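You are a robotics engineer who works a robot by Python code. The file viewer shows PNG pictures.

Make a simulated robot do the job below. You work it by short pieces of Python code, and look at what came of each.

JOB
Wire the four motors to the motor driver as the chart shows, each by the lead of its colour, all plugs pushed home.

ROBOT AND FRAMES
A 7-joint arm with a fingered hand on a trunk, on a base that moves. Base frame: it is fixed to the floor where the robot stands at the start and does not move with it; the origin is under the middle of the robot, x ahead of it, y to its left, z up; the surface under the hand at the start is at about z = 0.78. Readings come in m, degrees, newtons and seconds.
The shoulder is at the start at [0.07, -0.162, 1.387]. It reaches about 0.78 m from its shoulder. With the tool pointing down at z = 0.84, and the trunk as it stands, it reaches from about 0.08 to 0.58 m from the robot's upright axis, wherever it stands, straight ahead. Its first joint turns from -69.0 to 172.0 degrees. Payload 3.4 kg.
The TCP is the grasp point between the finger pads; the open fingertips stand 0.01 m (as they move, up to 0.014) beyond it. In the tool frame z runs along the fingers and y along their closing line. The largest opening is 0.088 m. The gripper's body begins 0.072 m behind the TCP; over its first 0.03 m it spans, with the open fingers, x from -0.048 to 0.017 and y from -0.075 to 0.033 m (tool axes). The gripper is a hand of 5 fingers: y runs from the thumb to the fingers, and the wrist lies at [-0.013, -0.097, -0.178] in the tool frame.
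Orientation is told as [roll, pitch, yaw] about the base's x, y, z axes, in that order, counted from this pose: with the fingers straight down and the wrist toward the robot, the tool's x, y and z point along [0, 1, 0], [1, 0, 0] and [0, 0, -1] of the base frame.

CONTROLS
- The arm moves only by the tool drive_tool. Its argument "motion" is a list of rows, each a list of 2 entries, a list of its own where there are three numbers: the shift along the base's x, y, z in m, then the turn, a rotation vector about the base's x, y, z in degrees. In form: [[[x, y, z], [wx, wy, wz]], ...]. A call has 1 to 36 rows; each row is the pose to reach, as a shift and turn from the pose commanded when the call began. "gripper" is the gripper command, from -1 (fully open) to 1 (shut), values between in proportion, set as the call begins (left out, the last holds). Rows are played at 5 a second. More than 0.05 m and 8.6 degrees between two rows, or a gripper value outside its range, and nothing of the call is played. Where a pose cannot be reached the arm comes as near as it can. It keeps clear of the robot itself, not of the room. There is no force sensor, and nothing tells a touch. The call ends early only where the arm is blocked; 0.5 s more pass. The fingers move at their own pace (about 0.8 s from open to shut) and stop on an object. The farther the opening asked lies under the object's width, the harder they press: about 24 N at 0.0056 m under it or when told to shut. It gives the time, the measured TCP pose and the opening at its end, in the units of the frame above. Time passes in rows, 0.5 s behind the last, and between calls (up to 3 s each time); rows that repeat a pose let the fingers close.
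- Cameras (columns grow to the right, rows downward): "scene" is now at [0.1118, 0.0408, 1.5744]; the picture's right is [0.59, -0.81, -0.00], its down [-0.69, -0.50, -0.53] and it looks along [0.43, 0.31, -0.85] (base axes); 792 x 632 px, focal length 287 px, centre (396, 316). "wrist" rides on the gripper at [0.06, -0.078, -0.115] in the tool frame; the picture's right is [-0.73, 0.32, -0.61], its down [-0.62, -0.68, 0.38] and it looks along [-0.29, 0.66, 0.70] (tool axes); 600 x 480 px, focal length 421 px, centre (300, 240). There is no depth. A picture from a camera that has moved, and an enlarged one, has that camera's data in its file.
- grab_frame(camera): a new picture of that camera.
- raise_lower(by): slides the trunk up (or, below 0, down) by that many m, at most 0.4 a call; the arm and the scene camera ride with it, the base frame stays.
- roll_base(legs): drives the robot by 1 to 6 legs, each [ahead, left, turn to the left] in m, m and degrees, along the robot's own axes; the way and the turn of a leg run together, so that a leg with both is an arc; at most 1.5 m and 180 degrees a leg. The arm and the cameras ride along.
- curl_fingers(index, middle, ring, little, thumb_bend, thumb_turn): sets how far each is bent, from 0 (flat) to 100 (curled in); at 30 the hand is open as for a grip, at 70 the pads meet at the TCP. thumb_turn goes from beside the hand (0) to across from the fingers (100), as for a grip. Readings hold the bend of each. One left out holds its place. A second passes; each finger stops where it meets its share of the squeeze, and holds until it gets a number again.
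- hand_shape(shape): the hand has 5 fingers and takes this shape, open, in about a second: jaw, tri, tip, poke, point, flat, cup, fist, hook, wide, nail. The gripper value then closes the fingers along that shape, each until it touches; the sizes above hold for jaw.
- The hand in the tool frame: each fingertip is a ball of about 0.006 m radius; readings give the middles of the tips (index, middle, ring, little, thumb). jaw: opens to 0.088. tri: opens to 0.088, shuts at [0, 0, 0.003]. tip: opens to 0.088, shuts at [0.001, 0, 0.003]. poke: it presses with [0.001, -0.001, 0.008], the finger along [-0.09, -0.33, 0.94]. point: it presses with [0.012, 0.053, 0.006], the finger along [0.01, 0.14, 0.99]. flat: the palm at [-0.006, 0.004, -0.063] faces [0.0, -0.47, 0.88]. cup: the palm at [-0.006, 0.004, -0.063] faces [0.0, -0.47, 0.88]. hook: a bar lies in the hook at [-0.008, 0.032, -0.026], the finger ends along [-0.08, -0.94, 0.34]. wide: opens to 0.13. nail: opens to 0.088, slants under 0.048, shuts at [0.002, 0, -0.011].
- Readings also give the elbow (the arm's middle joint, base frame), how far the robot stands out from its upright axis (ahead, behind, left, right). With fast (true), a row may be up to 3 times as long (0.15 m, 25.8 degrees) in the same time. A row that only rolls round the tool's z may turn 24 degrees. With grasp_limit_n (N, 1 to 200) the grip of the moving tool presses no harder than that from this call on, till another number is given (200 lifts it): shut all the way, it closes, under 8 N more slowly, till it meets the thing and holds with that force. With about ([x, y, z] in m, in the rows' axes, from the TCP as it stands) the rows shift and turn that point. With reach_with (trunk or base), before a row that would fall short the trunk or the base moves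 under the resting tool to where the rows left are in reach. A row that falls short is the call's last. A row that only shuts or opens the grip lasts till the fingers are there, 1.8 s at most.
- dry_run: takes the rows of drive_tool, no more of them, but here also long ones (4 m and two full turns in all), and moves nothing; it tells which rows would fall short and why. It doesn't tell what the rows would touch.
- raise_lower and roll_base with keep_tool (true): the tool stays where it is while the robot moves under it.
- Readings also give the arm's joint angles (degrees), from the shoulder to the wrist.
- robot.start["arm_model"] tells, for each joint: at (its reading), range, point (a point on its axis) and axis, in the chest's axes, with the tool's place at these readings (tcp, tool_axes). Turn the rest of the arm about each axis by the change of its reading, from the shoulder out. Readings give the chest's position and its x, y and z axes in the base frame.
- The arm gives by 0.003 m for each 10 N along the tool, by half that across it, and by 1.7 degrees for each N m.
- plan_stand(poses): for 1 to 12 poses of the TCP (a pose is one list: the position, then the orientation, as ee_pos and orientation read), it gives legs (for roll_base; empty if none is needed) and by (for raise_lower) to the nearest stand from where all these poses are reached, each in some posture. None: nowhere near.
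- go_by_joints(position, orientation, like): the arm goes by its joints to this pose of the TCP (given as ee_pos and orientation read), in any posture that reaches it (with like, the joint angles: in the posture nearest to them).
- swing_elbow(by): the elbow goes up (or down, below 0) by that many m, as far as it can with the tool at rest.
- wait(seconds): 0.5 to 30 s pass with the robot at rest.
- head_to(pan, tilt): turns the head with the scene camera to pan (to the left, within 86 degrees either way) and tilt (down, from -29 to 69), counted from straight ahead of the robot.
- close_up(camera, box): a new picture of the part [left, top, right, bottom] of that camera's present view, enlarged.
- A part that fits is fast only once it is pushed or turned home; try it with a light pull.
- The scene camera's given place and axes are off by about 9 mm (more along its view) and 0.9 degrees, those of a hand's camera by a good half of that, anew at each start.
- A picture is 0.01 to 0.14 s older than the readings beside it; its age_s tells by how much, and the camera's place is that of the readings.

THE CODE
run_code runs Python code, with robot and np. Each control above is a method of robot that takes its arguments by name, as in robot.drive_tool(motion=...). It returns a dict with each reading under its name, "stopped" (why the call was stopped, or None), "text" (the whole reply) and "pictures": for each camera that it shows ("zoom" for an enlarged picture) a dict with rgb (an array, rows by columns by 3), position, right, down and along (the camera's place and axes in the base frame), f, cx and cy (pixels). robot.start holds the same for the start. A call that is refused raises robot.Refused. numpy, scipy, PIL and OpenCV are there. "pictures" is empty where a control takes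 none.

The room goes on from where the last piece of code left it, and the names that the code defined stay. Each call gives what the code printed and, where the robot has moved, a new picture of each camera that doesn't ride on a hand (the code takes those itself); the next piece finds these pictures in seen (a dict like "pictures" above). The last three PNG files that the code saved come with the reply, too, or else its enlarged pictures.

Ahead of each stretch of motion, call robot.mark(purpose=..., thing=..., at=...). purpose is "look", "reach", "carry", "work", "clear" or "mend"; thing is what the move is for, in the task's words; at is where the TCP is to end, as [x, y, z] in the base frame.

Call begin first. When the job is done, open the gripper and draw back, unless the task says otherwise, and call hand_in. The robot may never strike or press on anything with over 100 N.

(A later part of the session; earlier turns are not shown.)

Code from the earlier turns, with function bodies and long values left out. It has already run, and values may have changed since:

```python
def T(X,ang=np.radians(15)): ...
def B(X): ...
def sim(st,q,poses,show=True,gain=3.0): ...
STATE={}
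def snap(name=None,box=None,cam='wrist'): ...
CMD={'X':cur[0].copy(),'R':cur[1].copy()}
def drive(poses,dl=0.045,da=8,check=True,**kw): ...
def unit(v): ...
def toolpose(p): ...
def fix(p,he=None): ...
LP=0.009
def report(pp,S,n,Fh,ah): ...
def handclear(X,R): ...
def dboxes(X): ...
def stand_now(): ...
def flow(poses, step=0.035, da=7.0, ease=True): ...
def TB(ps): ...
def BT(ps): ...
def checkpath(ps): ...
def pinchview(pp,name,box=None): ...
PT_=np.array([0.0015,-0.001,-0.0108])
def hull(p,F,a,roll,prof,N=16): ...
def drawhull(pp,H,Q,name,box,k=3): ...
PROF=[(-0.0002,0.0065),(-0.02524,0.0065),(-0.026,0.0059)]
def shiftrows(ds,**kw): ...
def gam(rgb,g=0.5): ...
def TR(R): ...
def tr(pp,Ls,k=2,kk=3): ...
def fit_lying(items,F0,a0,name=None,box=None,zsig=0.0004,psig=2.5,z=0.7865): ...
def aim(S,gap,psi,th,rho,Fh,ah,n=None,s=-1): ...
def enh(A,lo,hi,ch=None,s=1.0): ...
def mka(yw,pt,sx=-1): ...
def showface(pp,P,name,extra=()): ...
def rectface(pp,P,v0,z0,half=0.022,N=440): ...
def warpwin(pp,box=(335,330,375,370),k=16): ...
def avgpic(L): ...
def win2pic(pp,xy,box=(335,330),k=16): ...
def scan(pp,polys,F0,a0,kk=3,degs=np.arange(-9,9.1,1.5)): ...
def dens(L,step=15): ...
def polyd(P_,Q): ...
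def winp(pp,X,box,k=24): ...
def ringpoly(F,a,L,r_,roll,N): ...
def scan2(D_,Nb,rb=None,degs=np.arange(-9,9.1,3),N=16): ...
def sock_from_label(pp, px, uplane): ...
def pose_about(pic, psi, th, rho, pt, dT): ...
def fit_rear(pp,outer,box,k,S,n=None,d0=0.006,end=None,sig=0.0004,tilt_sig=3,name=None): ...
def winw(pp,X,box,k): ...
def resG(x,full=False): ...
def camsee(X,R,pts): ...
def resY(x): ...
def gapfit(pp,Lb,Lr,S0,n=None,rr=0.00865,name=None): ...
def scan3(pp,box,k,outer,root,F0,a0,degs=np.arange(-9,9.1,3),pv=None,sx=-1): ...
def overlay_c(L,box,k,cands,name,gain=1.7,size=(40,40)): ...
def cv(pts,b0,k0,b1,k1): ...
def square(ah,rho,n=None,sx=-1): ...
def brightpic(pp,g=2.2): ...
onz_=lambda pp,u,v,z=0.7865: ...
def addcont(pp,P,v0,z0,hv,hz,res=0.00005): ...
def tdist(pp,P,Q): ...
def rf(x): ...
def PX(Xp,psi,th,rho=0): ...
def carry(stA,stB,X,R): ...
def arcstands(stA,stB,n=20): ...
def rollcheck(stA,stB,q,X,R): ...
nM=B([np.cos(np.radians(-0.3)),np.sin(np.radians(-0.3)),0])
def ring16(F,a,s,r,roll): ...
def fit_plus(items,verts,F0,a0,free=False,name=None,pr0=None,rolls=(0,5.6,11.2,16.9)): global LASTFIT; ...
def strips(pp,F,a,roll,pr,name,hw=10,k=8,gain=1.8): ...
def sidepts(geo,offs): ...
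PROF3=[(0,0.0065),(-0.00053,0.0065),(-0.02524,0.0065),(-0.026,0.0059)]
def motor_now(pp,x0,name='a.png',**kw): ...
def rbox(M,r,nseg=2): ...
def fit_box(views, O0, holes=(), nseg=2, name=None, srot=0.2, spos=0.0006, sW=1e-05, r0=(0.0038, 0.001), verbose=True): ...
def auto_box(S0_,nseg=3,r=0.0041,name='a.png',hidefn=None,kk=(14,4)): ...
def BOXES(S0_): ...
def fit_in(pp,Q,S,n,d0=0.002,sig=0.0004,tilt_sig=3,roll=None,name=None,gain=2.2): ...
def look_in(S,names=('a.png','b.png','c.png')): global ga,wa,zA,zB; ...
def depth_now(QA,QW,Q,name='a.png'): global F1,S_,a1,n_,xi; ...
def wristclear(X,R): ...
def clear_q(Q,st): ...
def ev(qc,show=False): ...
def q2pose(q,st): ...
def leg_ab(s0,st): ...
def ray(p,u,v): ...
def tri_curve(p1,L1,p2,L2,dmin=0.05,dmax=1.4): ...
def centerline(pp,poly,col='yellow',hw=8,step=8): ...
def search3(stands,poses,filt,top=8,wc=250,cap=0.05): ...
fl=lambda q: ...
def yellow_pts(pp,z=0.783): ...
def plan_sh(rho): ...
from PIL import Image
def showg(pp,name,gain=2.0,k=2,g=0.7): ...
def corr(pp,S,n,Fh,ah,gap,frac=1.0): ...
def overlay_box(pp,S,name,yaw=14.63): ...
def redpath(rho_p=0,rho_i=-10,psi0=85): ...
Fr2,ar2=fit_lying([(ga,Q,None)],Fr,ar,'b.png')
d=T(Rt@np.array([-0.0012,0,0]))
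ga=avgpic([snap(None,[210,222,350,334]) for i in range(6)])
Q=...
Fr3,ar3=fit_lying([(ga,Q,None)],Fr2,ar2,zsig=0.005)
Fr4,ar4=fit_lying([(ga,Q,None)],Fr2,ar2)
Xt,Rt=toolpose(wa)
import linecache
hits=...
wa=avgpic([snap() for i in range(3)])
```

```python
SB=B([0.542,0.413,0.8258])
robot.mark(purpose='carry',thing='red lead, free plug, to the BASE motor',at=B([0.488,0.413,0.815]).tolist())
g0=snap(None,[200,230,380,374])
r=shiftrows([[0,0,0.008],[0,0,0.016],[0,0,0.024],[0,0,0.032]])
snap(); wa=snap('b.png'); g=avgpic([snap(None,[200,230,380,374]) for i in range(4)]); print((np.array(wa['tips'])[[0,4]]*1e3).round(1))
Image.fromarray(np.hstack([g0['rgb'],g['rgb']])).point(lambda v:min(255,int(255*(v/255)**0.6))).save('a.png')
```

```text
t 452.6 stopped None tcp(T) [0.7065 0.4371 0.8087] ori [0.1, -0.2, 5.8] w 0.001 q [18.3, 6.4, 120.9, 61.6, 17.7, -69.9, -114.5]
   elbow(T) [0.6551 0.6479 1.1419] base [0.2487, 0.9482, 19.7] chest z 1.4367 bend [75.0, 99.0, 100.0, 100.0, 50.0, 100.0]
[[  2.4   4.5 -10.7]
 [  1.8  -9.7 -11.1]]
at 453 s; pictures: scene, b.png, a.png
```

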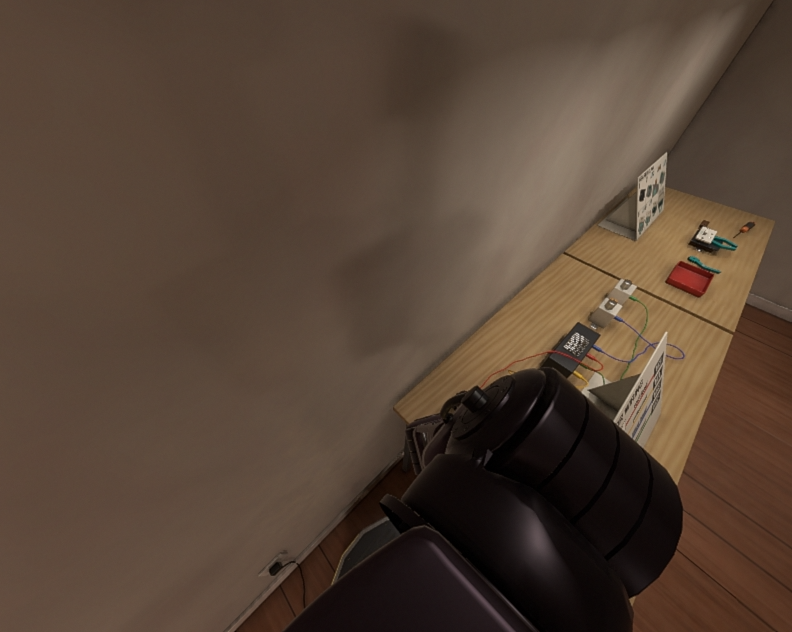

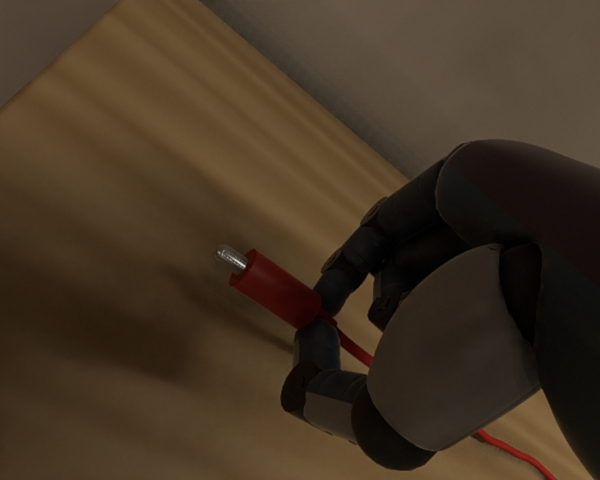

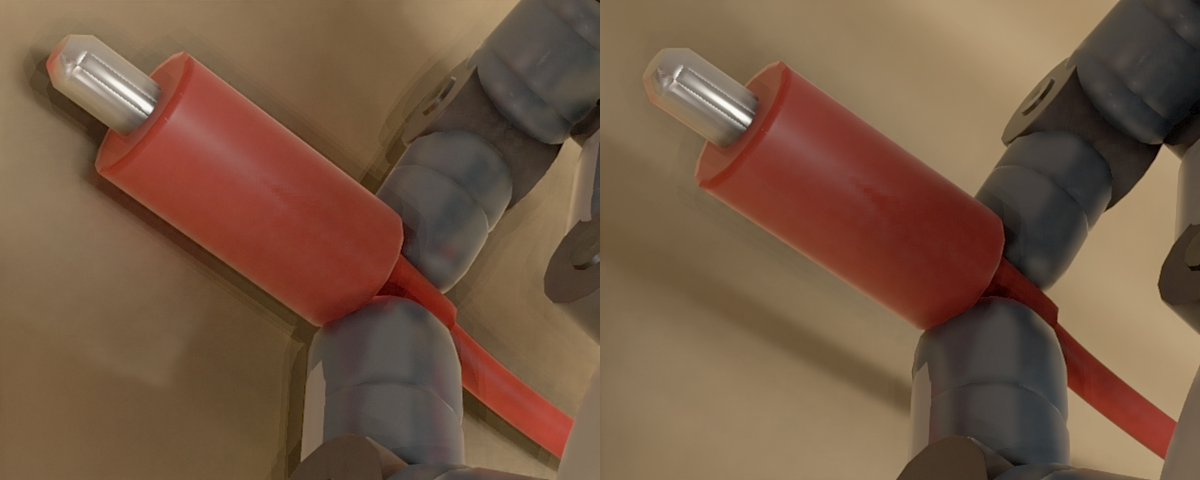

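```python
Qg=tr(g,[[(192,68),(392,211)],[(105,191),(318,326)],[(97,180),(104,148)],[(147,84),(176,64)],[(402,222),(403,250)],[(330,326),(350,318)]],k=1,kk=3)
Fh,ah=fit_plus([(g,Qg)],[],np.array([0.034,-0.004,-0.012]),unit(np.array([1,-0.05,0.0])),pr0=PROF3,name='c.png')
for rho in (-10,-15,-18):
    psi,th=square(ah,rho,nM,1); print(rho,psi,th)
    A_=BT([aim(SB,0.012,psi,th,rho,Fh,ah,nM,1)])[0]; E_=BT([aim(SB,-0.012,psi,th,rho,Fh,ah,nM,1)])[0]
    way=[PX([0.70,0.415,0.86],66,-2,-6),PX([0.65,0.36,0.895],38,-3,-14),PX([0.57,0.345,0.895],12,-3,rho),PX([0.505,0.375,0.872],psi,-3,rho),(A_[0]+[0,-0.01,0.015],A_[1]),A_]
    ps=flow(TB(way),step=0.022,da=5); checkpath(ps)
    o=sim(stand_now(),STATE['joint angles'],way+[E_],show=(rho==-15),gain=3); print(o[0].round(),np.round(o[1],3),handclear(*A_),handclear(*E_))
    print('pin',round(min(float(dboxes(X+R@(Fh+LP*ah))) for X,R in BT(ps)),4))
```

```text
cost 10.6 F [33.5 -4.3 -8.4] yaw/pitch [-4.3  1.1] tip [42.5 -5.  -8.2] pinch [ 2.6 -2.  -9. ] []
-10 -4.6907837093144575 0.32707570999318175
26 rows; end q [ 17.   9. 147.  74.   6. -48. -56.] margin 0 armclear 0.020 err 0.0034 {'cam': 52, 'bar': 65, 'little': 15, 'palm': 15, 'fing': 17}
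[ 15.   3. 135.  75.   6. -45. -42.] [9.465 0.023 0.   ] {'cam': 52, 'bar': 65, 'little': 46, 'palm': 31, 'fing': 36} {'cam': 51, 'bar': 58, 'little': 47, 'palm': 20, 'fing': 21}
pin 0.009
-15 -4.776788193426449 -0.06990475815212087
26 rows; end q [ 17.  12. 147.  73.  -2. -51. -52.] margin 0 armclear 0.011 err 0.0029 {'cam': 52, 'bar': 65, 'little': 12, 'palm': 11, 'fing': 14}
   [0.6991 0.4133 0.8492] [ 24.   3. 118.  78.   9. -68. -96.] mar 12 clear 0.042 err 0.0 elbow [0.68 0.67 1.15]
   [0.6474 0.36   0.8844] [ 27.  10. 121.  82.  -8. -65. -69.] mar 14 clear 0.077 err 0.0 elbow [0.7  0.63 1.16]
   [0.5676 0.3463 0.8844] [ 24.  14. 129.  81. -12. -61. -51.] mar 17 clear 0.06 err 0.0 elbow [0.68 0.61 1.16]
   [0.5031 0.377  0.8614] [ 19.  12. 137.  81. -10. -57. -41.] mar 10 clear 0.016 err 0.0 elbow [0.65 0.62 1.15]
   [0.4874 0.4039 0.8316] [ 14.   8. 138.  76.  -1. -54. -42.] mar 9 clear 0.014 err 0.0 elbow [0.63 0.64 1.14]
   [0.4874 0.4139 0.8166] [ 12.   6. 137.  73.   1. -51. -41.] mar 10 clear 0.027 err 0.0 elbow [0.62 0.65 1.13]
   [0.5114 0.4138 0.8166] [ 15.   5. 135.  74.  -1. -50. -39.] mar 12 clear 0.045 err 0.0 elbow [0.63 0.65 1.14]
[ 15.   5. 135.  74.  -1. -50. -39.] [9.11  0.014 0.   ] {'cam': 52, 'bar': 65, 'little': 43, 'palm': 27, 'fing': 35} {'cam': 51, 'bar': 58, 'little': 44, 'palm': 21, 'fing': 21}
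pin 0.009
-18 -4.846926780652795 -0.31677329548099975
26 rows; end q [ 16.  13. 147.  72.  -6. -52. -50.] margin 0 armclear 0.007 err 0.0028 {'cam': 53, 'bar': 65, 'little': 10, 'palm': 9, 'fing': 13}
[ 15.   7. 135.  73.  -5. -52. -37.] [8.861 0.01  0.   ] {'cam': 53, 'bar': 65, 'little': 42, 'palm': 25, 'fing': 34} {'cam': 52, 'bar': 59, 'little': 42, 'palm': 21, 'fing': 21}
pin 0.009
at 453 s; pictures: c.png
```

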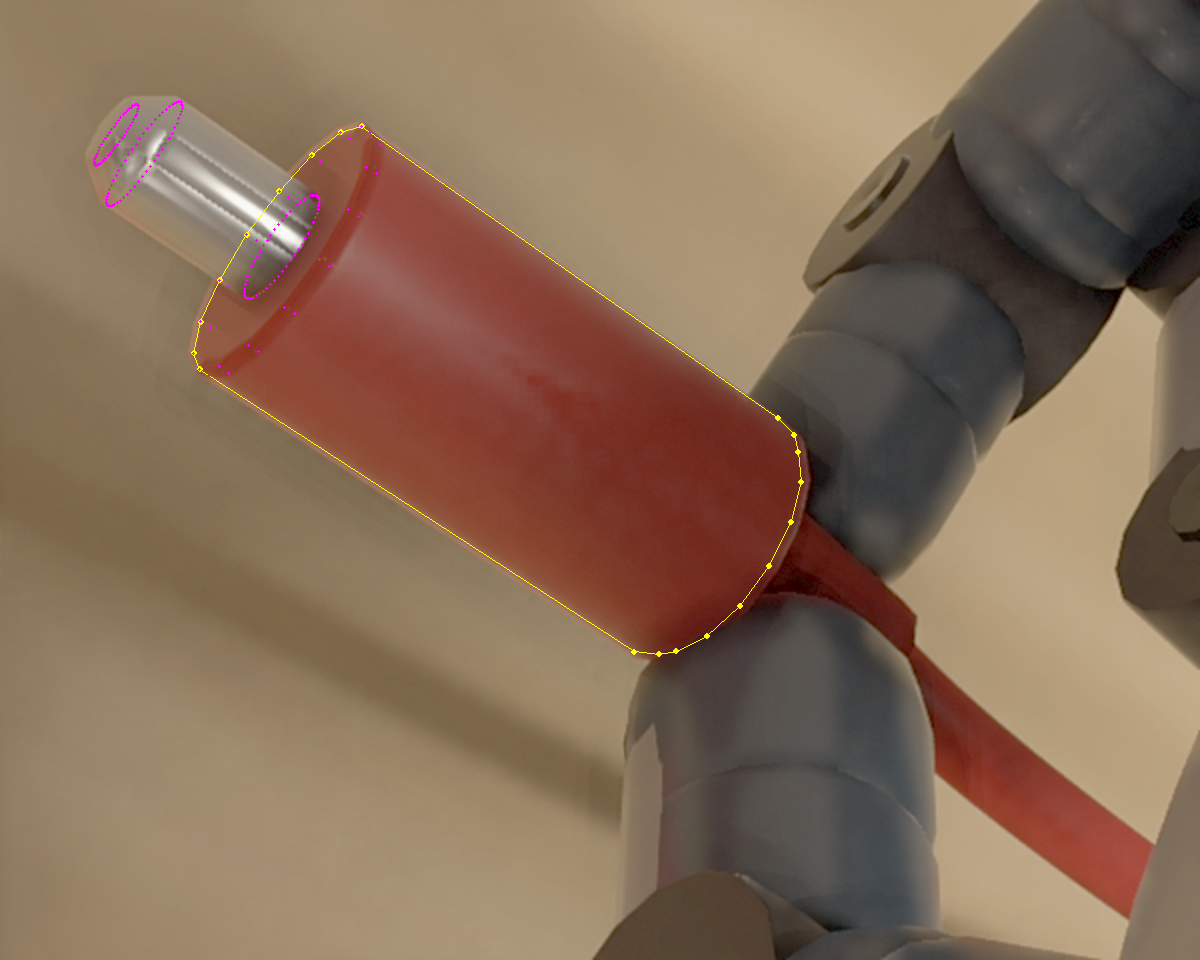

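```python
Fh=np.array([0.0345,-0.0053,-0.011])
rho=-10; psi,th=square(ah,rho,nM,1)
A_=BT([aim(SB,0.012,psi,th,rho,Fh,ah,nM,1)])[0]
way=[PX([0.70,0.415,0.86],66,-2,-5),PX([0.655,0.365,0.90],40,-3,-10),PX([0.575,0.36,0.905],15,-4,rho),PX([0.515,0.385,0.885],psi+3,-6,rho),(A_[0]+[0.001,-0.004,0.035],PX([0,0,0],psi,-4,rho)[1]),A_]
ps=flow(TB(way),step=0.022,da=5)
for X,R in BT(ps): print((X+R@PT_).round(3),handclear(X,R),round(1e3*min(float(dboxes(X+R@(Fh+k*ah))-r_) for k,r_ in((LP,0.002),(0,0.0065),(-0.013,0.0065)))))
o=sim(stand_now(),STATE['joint angles'],way,gain=3)
```

```text
[0.706 0.436 0.823] {'cam': 84, 'bar': 72, 'little': 54, 'palm': 33, 'fing': 42} 95
[0.706 0.432 0.831] {'cam': 90, 'bar': 81, 'little': 62, 'palm': 40, 'fing': 49} 95
[0.704 0.427 0.842] {'cam': 99, 'bar': 92, 'little': 74, 'palm': 50, 'fing': 57} 95
[0.702 0.42  0.853] {'cam': 107, 'bar': 103, 'little': 84, 'palm': 59, 'fing': 56} 95
[0.7   0.414 0.861] {'cam': 114, 'bar': 111, 'little': 83, 'palm': 66, 'fing': 56} 93
[0.696 0.405 0.87 ] {'cam': 120, 'bar': 119, 'little': 83, 'palm': 68, 'fing': 57} 92
[0.69  0.396 0.878] {'cam': 124, 'bar': 124, 'little': 81, 'palm': 69, 'fing': 57} 89
[0.683 0.385 0.885] {'cam': 128, 'bar': 129, 'little': 79, 'palm': 71, 'fing': 57} 85
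[0.675 0.376 0.892] {'cam': 131, 'bar': 133, 'little': 77, 'palm': 72, 'fing': 56} 81
[0.666 0.369 0.897] {'cam': 133, 'bar': 135, 'little': 76, 'palm': 73, 'fing': 53} 76
[0.656 0.365 0.9  ] {'cam': 134, 'bar': 136, 'little': 69, 'palm': 72, 'fing': 50} 70
[0.646 0.364 0.901] {'cam': 133, 'bar': 136, 'little': 62, 'palm': 68, 'fing': 45} 63
[0.634 0.363 0.902] {'cam': 131, 'bar': 134, 'little': 55, 'palm': 65, 'fing': 39} 56
[0.62  0.362 0.904] {'cam': 128, 'bar': 132, 'little': 51, 'palm': 62, 'fing': 34} 49
[0.605 0.361 0.904] {'cam': 126, 'bar': 130, 'little': 50, 'palm': 60, 'fing': 31} 43
[0.59  0.36  0.905] {'cam': 123, 'bar': 128, 'little': 53, 'palm': 57, 'fing': 30} 37
[0.576 0.36  0.905] {'cam': 121, 'bar': 126, 'little': 60, 'palm': 58, 'fing': 31} 33
[0.561 0.362 0.903] {'cam': 118, 'bar': 123, 'little': 64, 'palm': 58, 'fing': 32} 29
[0.544 0.368 0.899] {'cam': 112, 'bar': 118, 'little': 59, 'palm': 55, 'fing': 32} 20
[0.529 0.377 0.892] {'cam': 104, 'bar': 111, 'little': 43, 'palm': 47, 'fing': 35} 17
[0.515 0.385 0.885] {'cam': 96, 'bar': 103, 'little': 33, 'palm': 37, 'fing': 36} 14
[0.501 0.396 0.876] {'cam': 87, 'bar': 96, 'little': 32, 'palm': 31, 'fing': 40} 13
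[0.491 0.406 0.863] {'cam': 78, 'bar': 89, 'little': 40, 'palm': 29, 'fing': 38} 11
[0.489 0.41  0.848] {'cam': 66, 'bar': 78, 'little': 44, 'palm': 30, 'fing': 37} 12
[0.488 0.411 0.833] {'cam': 55, 'bar': 68, 'little': 45, 'palm': 31, 'fing': 36} 13
[0.488 0.412 0.825] {'cam': 50, 'bar': 63, 'little': 46, 'palm': 31, 'fing': 35} 13
   [0.6993 0.4133 0.8492] [ 24.   3. 118.  77.  11. -68. -97.] mar 12 clear 0.041 err 0.0 elbow [0.68 0.67 1.15]
   [0.6529 0.3643 0.8893] [ 27.   7. 121.  85.  -2. -65. -73.] mar 14 clear 0.075 err 0.0 elbow [0.7  0.65 1.16]
   [0.5726 0.3603 0.8943] [ 25.   9. 129.  89.  -5. -61. -57.] mar 17 clear 0.06 err 0.0 elbow [0.69 0.64 1.16]
   [0.5124 0.3859 0.8744] [ 23.   7. 136.  89.  -6. -54. -47.] mar 11 clear 0.035 err 0.0 elbow [0.67 0.65 1.15]
   [0.4874 0.4087 0.8489] [ 18.   4. 138.  84.   1. -51. -45.] mar 9 clear 0.034 err 0.0 elbow [0.65 0.66 1.14]
   [0.4864 0.4127 0.8139] [ 12.   4. 136.  73.   9. -46. -45.] mar 10 clear 0.037 err 0.0 elbow [0.61 0.66 1.13]
at 453 s; pictures: none, as the robot has not moved
```

```python
ps=flow(TB(way[:3]),step=0.022,da=5); checkpath(ps)
r=drive(ps,dl=0.049,da=8.5)
snap(); wa=avgpic([snap() for i in range(2)]); showg(wa,'a.png',1.3); print((np.array(wa['tips'])[[0,4]]*1e3).round(1))
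sp=snap(None,[480,300,700,476],'scene'); Image.fromarray(np.array(gam(sp['rgb'],0.7))).save('b.png')
```

```text
18 rows; end q [ 32.  15. 138.  89.  -8. -60. -69.] margin 9 armclear 0.032 err 0.0000 {'cam': 84, 'bar': 72, 'little': 50, 'palm': 33, 'fing': 30}
t 457.3 stopped None tcp(T) [0.573  0.362  0.8952] ori [-4.2, 9.5, -60.0] w 0.001 q [30.6, 12.4, 135.9, 91.1, -6.1, -60.5, -66.7]
   elbow(T) [0.7084 0.6244 1.1712] base [0.2487, 0.9482, 19.7] chest z 1.4364 bend [75.0, 99.0, 100.0, 100.0, 50.0, 100.0]
[[  2.4   4.5 -10.7]
 [  1.2 -10.4 -11.4]]
at 457 s; pictures: scene, a.png, b.png
```

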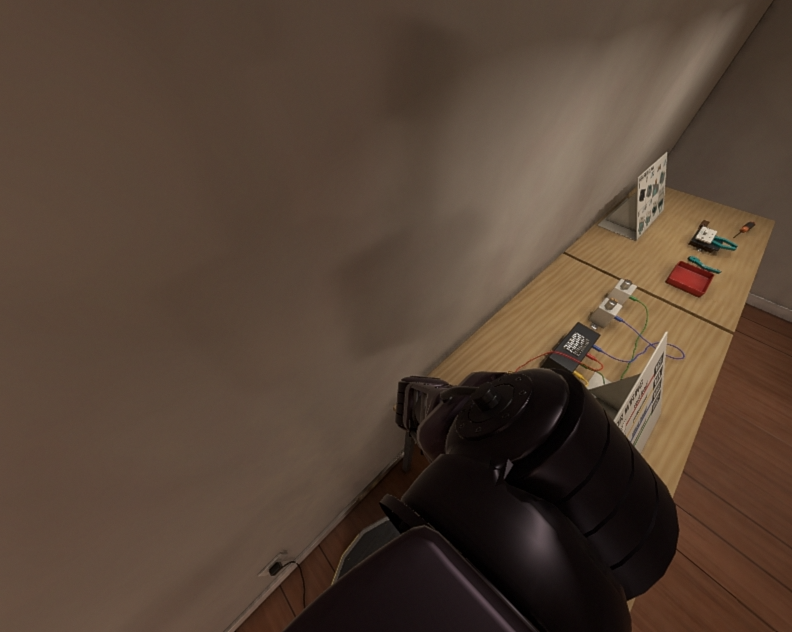

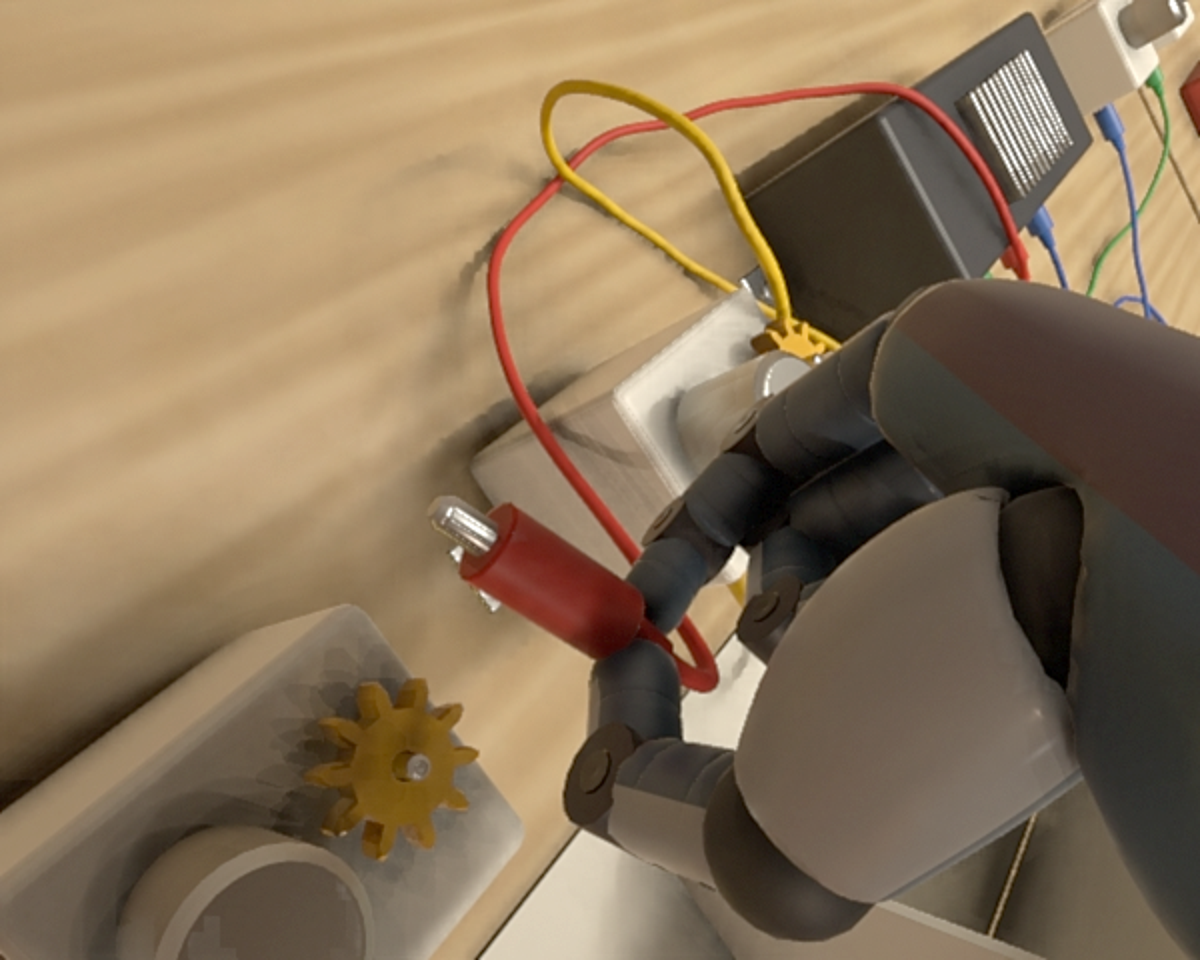

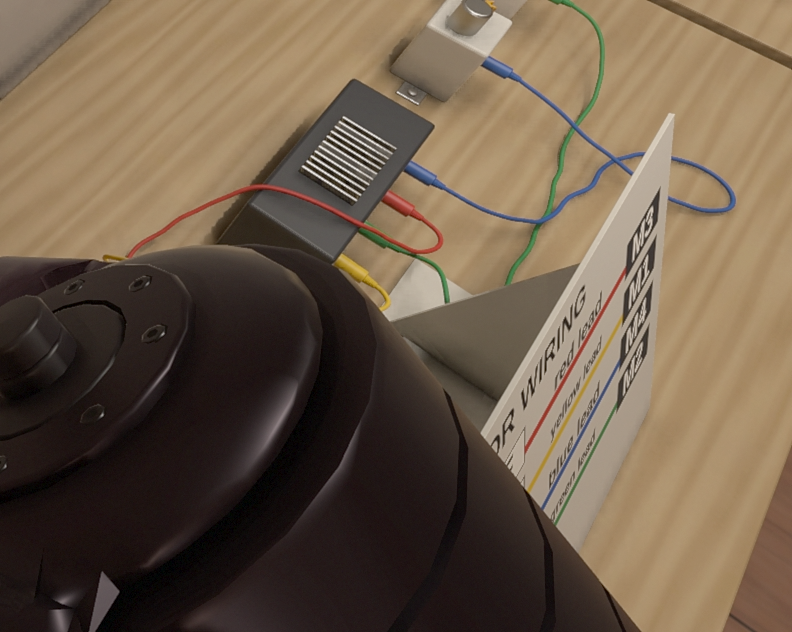

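```python
zA=avgpic([snap(None,[0,256,280,480]) for i in range(4)]); showg(zA,'a.png',1.5,2,0.8)
g=avgpic([snap(None,[200,230,380,374]) for i in range(4)]); showg(g,'b.png',1.5,2,0.8)
```

```text
at 457 s; pictures: a.png, b.png
```

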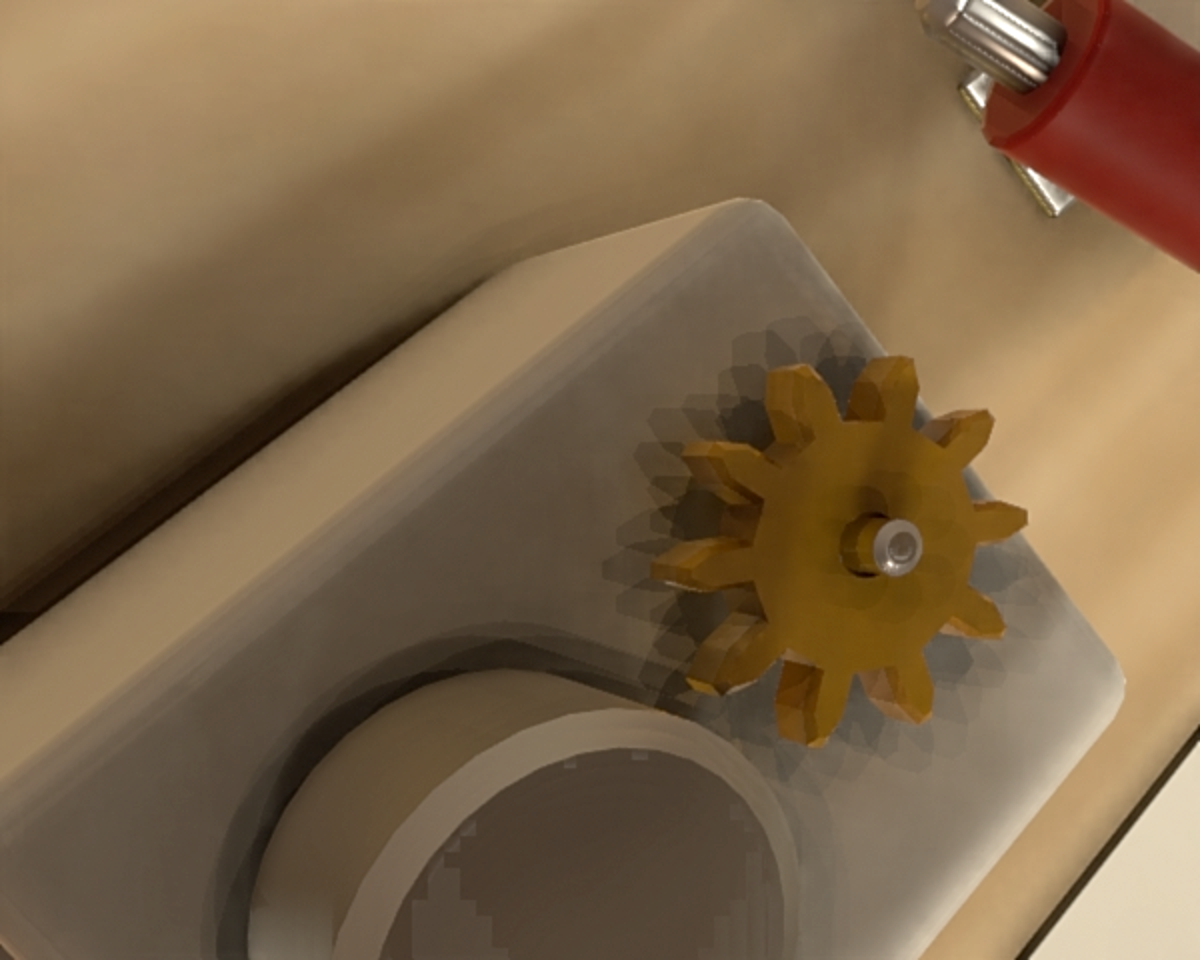

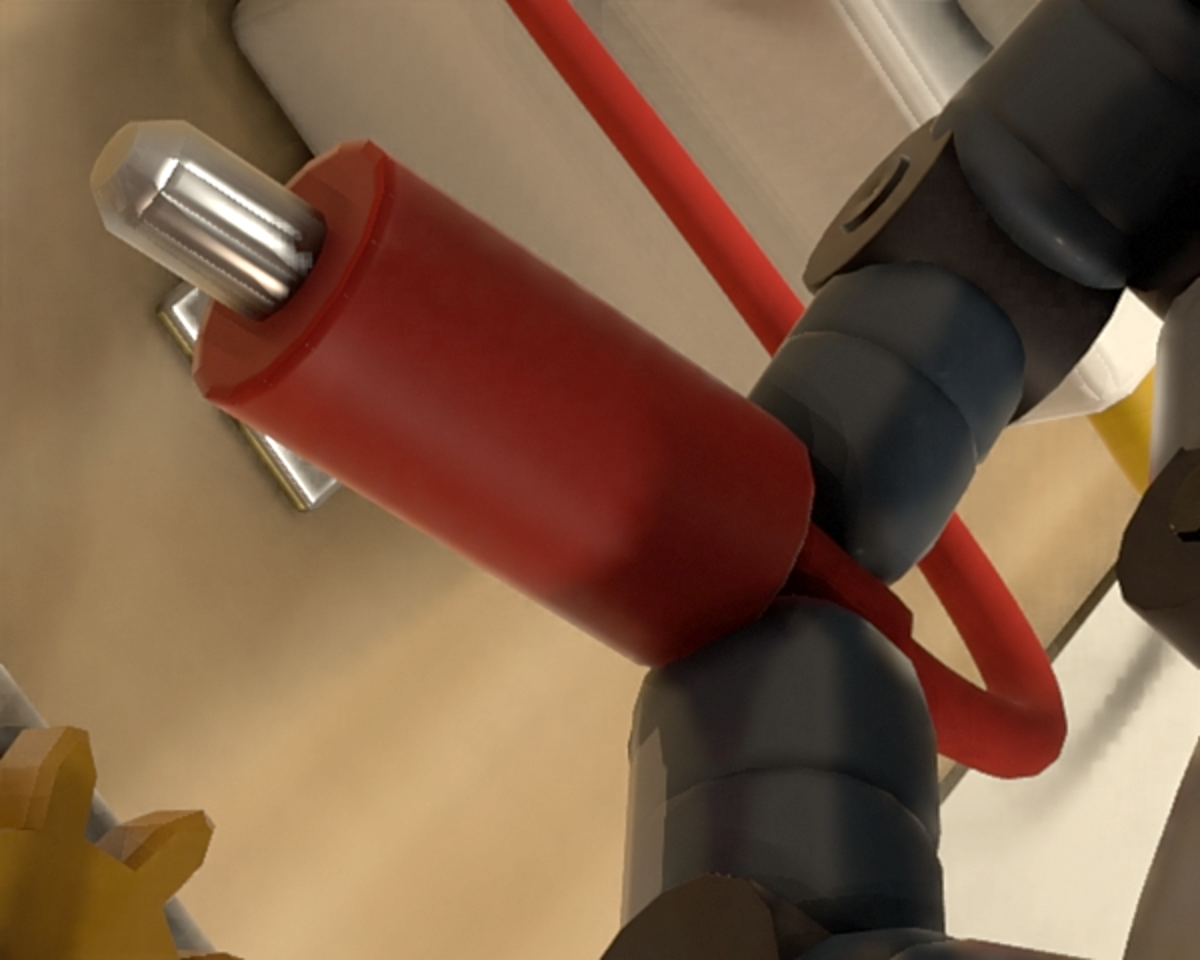

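```python
QA=tr(zA,[[(5,642),(480,284)],[(530,258),(730,202)],[(775,210),(880,345)],[(1030,545),(1115,655)],[(1120,710),(925,952)]])
S_,n_=fit_box([[(zA,QA)]],SB-[0,0,0.045],nseg=3,r0=(0.0041,0.00005),name='a.png')
WB0=(zA,QA)
Qg=dens(np.array([(385,152),(780,420)])/2) if False else tr(g,[[(385,152),(780,420)],[(220,408),(635,660)],[(196,380),(197,348)],[(200,335),(212,308)],[(292,180),(312,160)],[(320,155),(345,144)],[(806,450),(812,485)],[(811,500),(806,530)],[(798,555),(780,590)]],k=2,kk=2)
Fh,ah=fit_plus([(g,Qg)],[],Fh,ah,pr0=PROF3,name='c.png')
psi,th=square(ah,rho,nM,1); print(psi,th)
A_=BT([aim(S_,0.012,psi,th,rho,Fh,ah,nM,1)])[0]
way=[PX([0.515,0.385,0.885],psi+3,th-5,rho),(A_[0]+[0.001,-0.004,0.035],PX([0,0,0],psi,th-3,rho)[1]),A_]
ps=flow(TB(way),step=0.018,da=4.5); checkpath(ps)
for X,R in BT(ps): print((X+R@PT_).round(3),handclear(X,R),round(1e3*min(float(dboxes(X+R@(Fh+k*ah))-r_) for k,r_ in((LP,0.002),(0,0.0065),(-0.013,0.0065)))))
o=sim(stand_now(),STATE['joint angles'],way,gain=3)
```

```text
cost 2.0 socket [0.5432 0.4145 0.8266] yaw 14.64 r 4.10 dims [0. 0. 0.] cam turn [-0.04  0.06  0.03] []
cost 9.8 F [ 33.7  -6.8 -10.9] yaw/pitch [-6.1  0.1] tip [ 42.7  -7.8 -10.9] pinch [  2.9  -3.5 -11. ] []
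-6.536236927659617 -1.0260569753466595
12 rows; end q [ 18.   9. 147.  74.   4. -46. -54.] margin 0 armclear 0.035 err 0.0030 {'cam': 48, 'bar': 61, 'little': 32, 'palm': 30, 'fing': 30}
[0.57  0.361 0.905] {'cam': 120, 'bar': 125, 'little': 63, 'palm': 58, 'fing': 31} 31
[0.561 0.363 0.903] {'cam': 118, 'bar': 123, 'little': 63, 'palm': 57, 'fing': 30} 27
[0.548 0.368 0.9  ] {'cam': 113, 'bar': 119, 'little': 61, 'palm': 55, 'fing': 31} 21
[0.536 0.373 0.896] {'cam': 108, 'bar': 114, 'little': 50, 'palm': 52, 'fing': 32} 18
[0.525 0.379 0.89 ] {'cam': 102, 'bar': 109, 'little': 40, 'palm': 44, 'fing': 36} 16
[0.515 0.385 0.885] {'cam': 96, 'bar': 103, 'little': 33, 'palm': 37, 'fing': 37} 15
[0.504 0.394 0.878] {'cam': 89, 'bar': 97, 'little': 32, 'palm': 33, 'fing': 39} 13
[0.495 0.404 0.869] {'cam': 82, 'bar': 92, 'little': 38, 'palm': 30, 'fing': 39} 11
[0.491 0.409 0.859] {'cam': 74, 'bar': 84, 'little': 44, 'palm': 31, 'fing': 39} 11
[0.49  0.411 0.845] {'cam': 63, 'bar': 74, 'little': 46, 'palm': 32, 'fing': 38} 11
[0.49  0.412 0.833] {'cam': 53, 'bar': 65, 'little': 48, 'palm': 32, 'fing': 37} 12
[0.489 0.413 0.826] {'cam': 48, 'bar': 61, 'little': 48, 'palm': 32, 'fing': 36} 12
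   [0.5124 0.386  0.8744] [ 27.  11. 142.  89.  -8. -52. -53.] mar 5 clear 0.037 err 0.0 elbow [0.69 0.63 1.16]
   [0.4889 0.4096 0.8503] [ 22.   8. 143.  85.  -1. -51. -50.] mar 4 clear 0.036 err 0.0 elbow [0.66 0.65 1.15]
   [0.4879 0.4136 0.8153] [ 16.   6. 142.  74.   5. -45. -48.] mar 4 clear 0.04 err 0.0 elbow [0.63 0.65 1.14]
at 457 s; pictures: a.png, c.png
```

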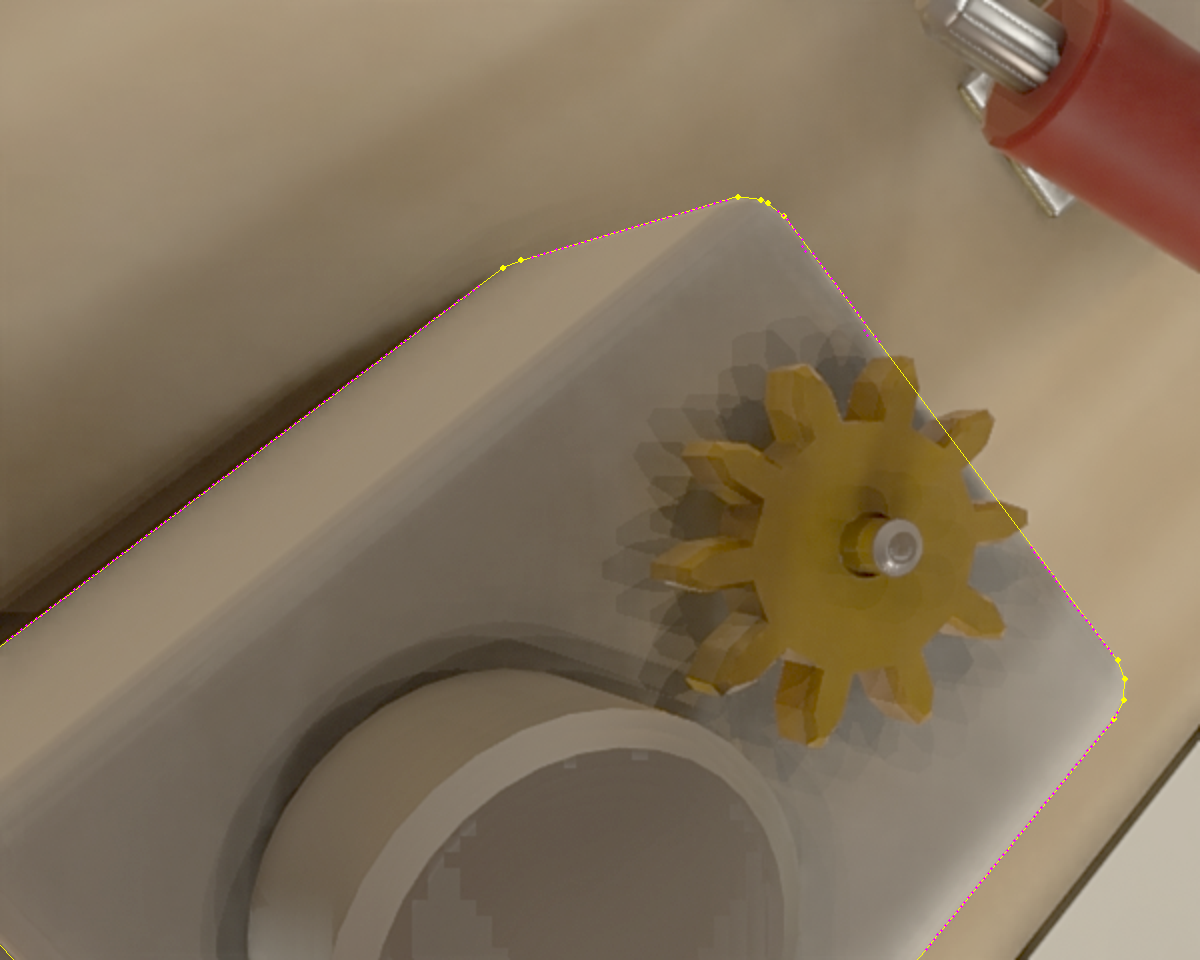

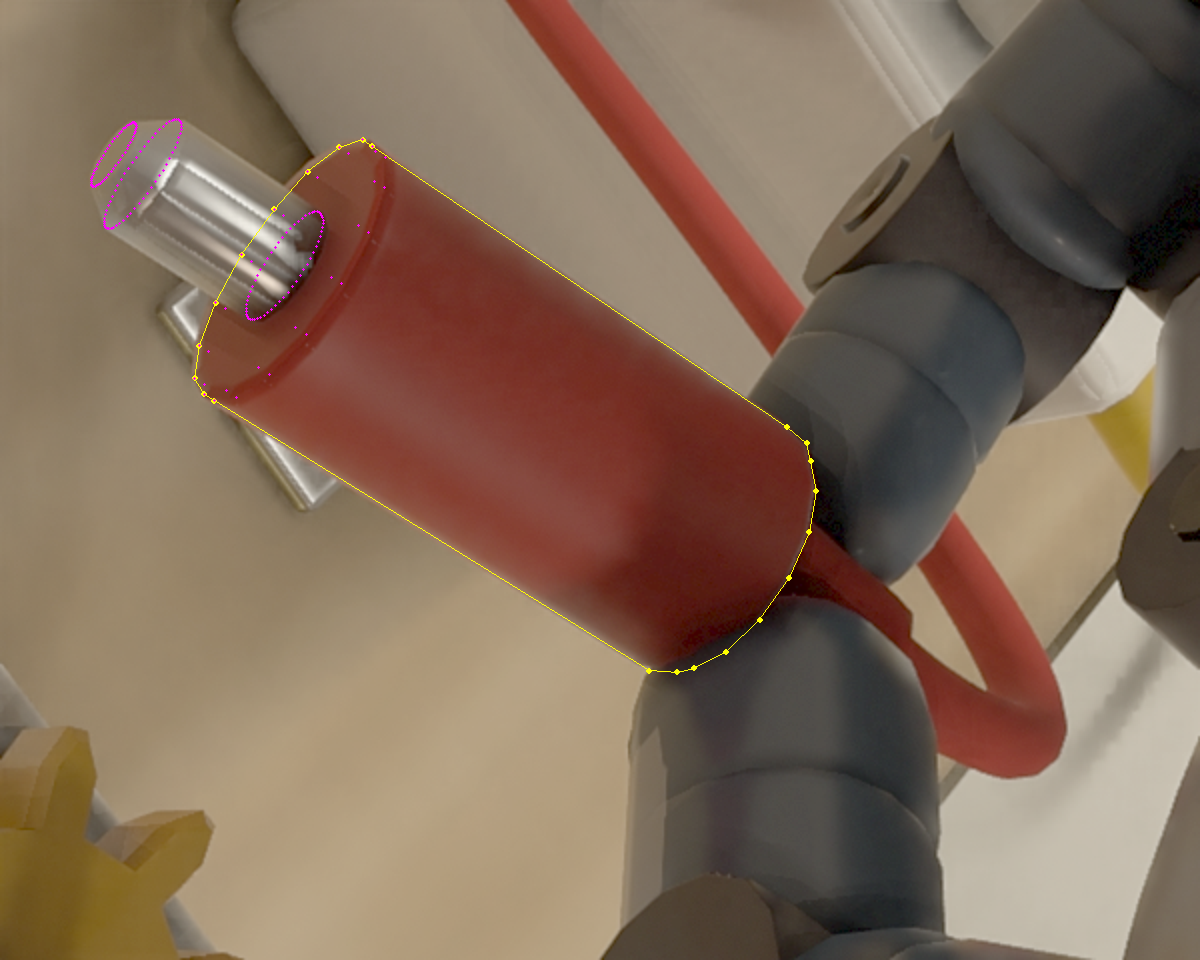

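```python
Xt,Rt=toolpose(wa); dX=CMD['X']-Xt; print(T(dX))
r=drive(ps,dl=0.049,da=8.5)
snap(); wa=avgpic([snap() for i in range(3)]); showg(wa,'a.png',1.3); print((np.array(wa['tips'])[[0,4]]*1e3).round(1))
report(wa,S_,n_,Fh,ah)
```

```text
[ 0.0008 -0.0019 -0.    ]
t 460.1 stopped None tcp(T) [0.487  0.4163 0.8144] ori [-1.1, 9.9, -81.5] w 0.0008 q [14.3, 3.4, 137.8, 76.0, 6.1, -45.8, -44.0]
   elbow(T) [0.6283 0.665  1.1329] base [0.2487, 0.9482, 19.7] chest z 1.436 bend [75.0, 99.0, 100.0, 100.0, 50.0, 100.0]
[[  2.4   4.5 -10.7]
 [  1.2 -10.4 -11.4]]
pin tip vs socket mm: along -13.3 left 2.8 up -0.4 | axis yaw 0.1 pitch -0.1
at 460 s; pictures: scene, a.png
```

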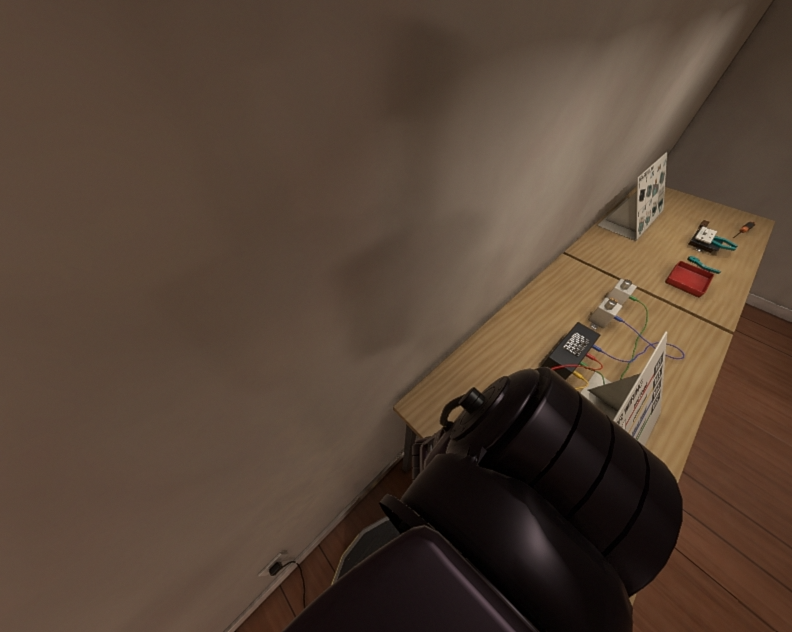

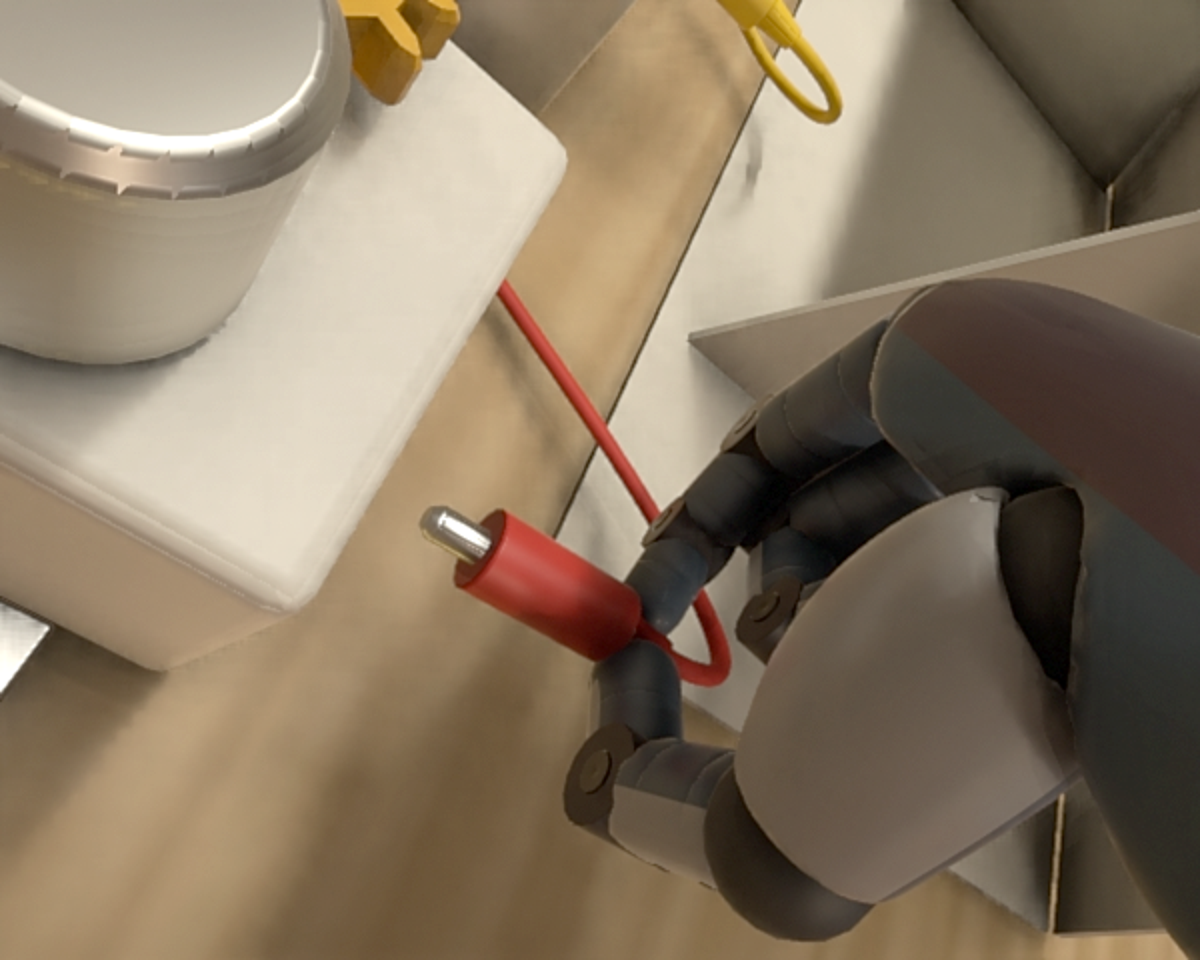

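```python
sp=avgpic([snap(None,[520,310,660,422],'scene') for i in range(2)]); Image.fromarray(np.array(gam(sp['rgb'],0.7))).save('c.png')
gf=avgpic([snap(None,[200,235,300,315]) for i in range(8)]); showg(gf,'a.png',1.5,2,0.7)
gm=avgpic([snap(None,[224,250,324,330]) for i in range(10)]); showg(gm,'b.png',1.8,2,0.7)
gr=avgpic([snap(None,[255,262,355,342]) for i in range(10)])
zA=avgpic([snap(None,[0,200,200,360]) for i in range(4)]); zB=avgpic([snap(None,[160,0,360,160]) for i in range(4)])
```

```text
at 460 s; pictures: c.png, a.png, b.png
```

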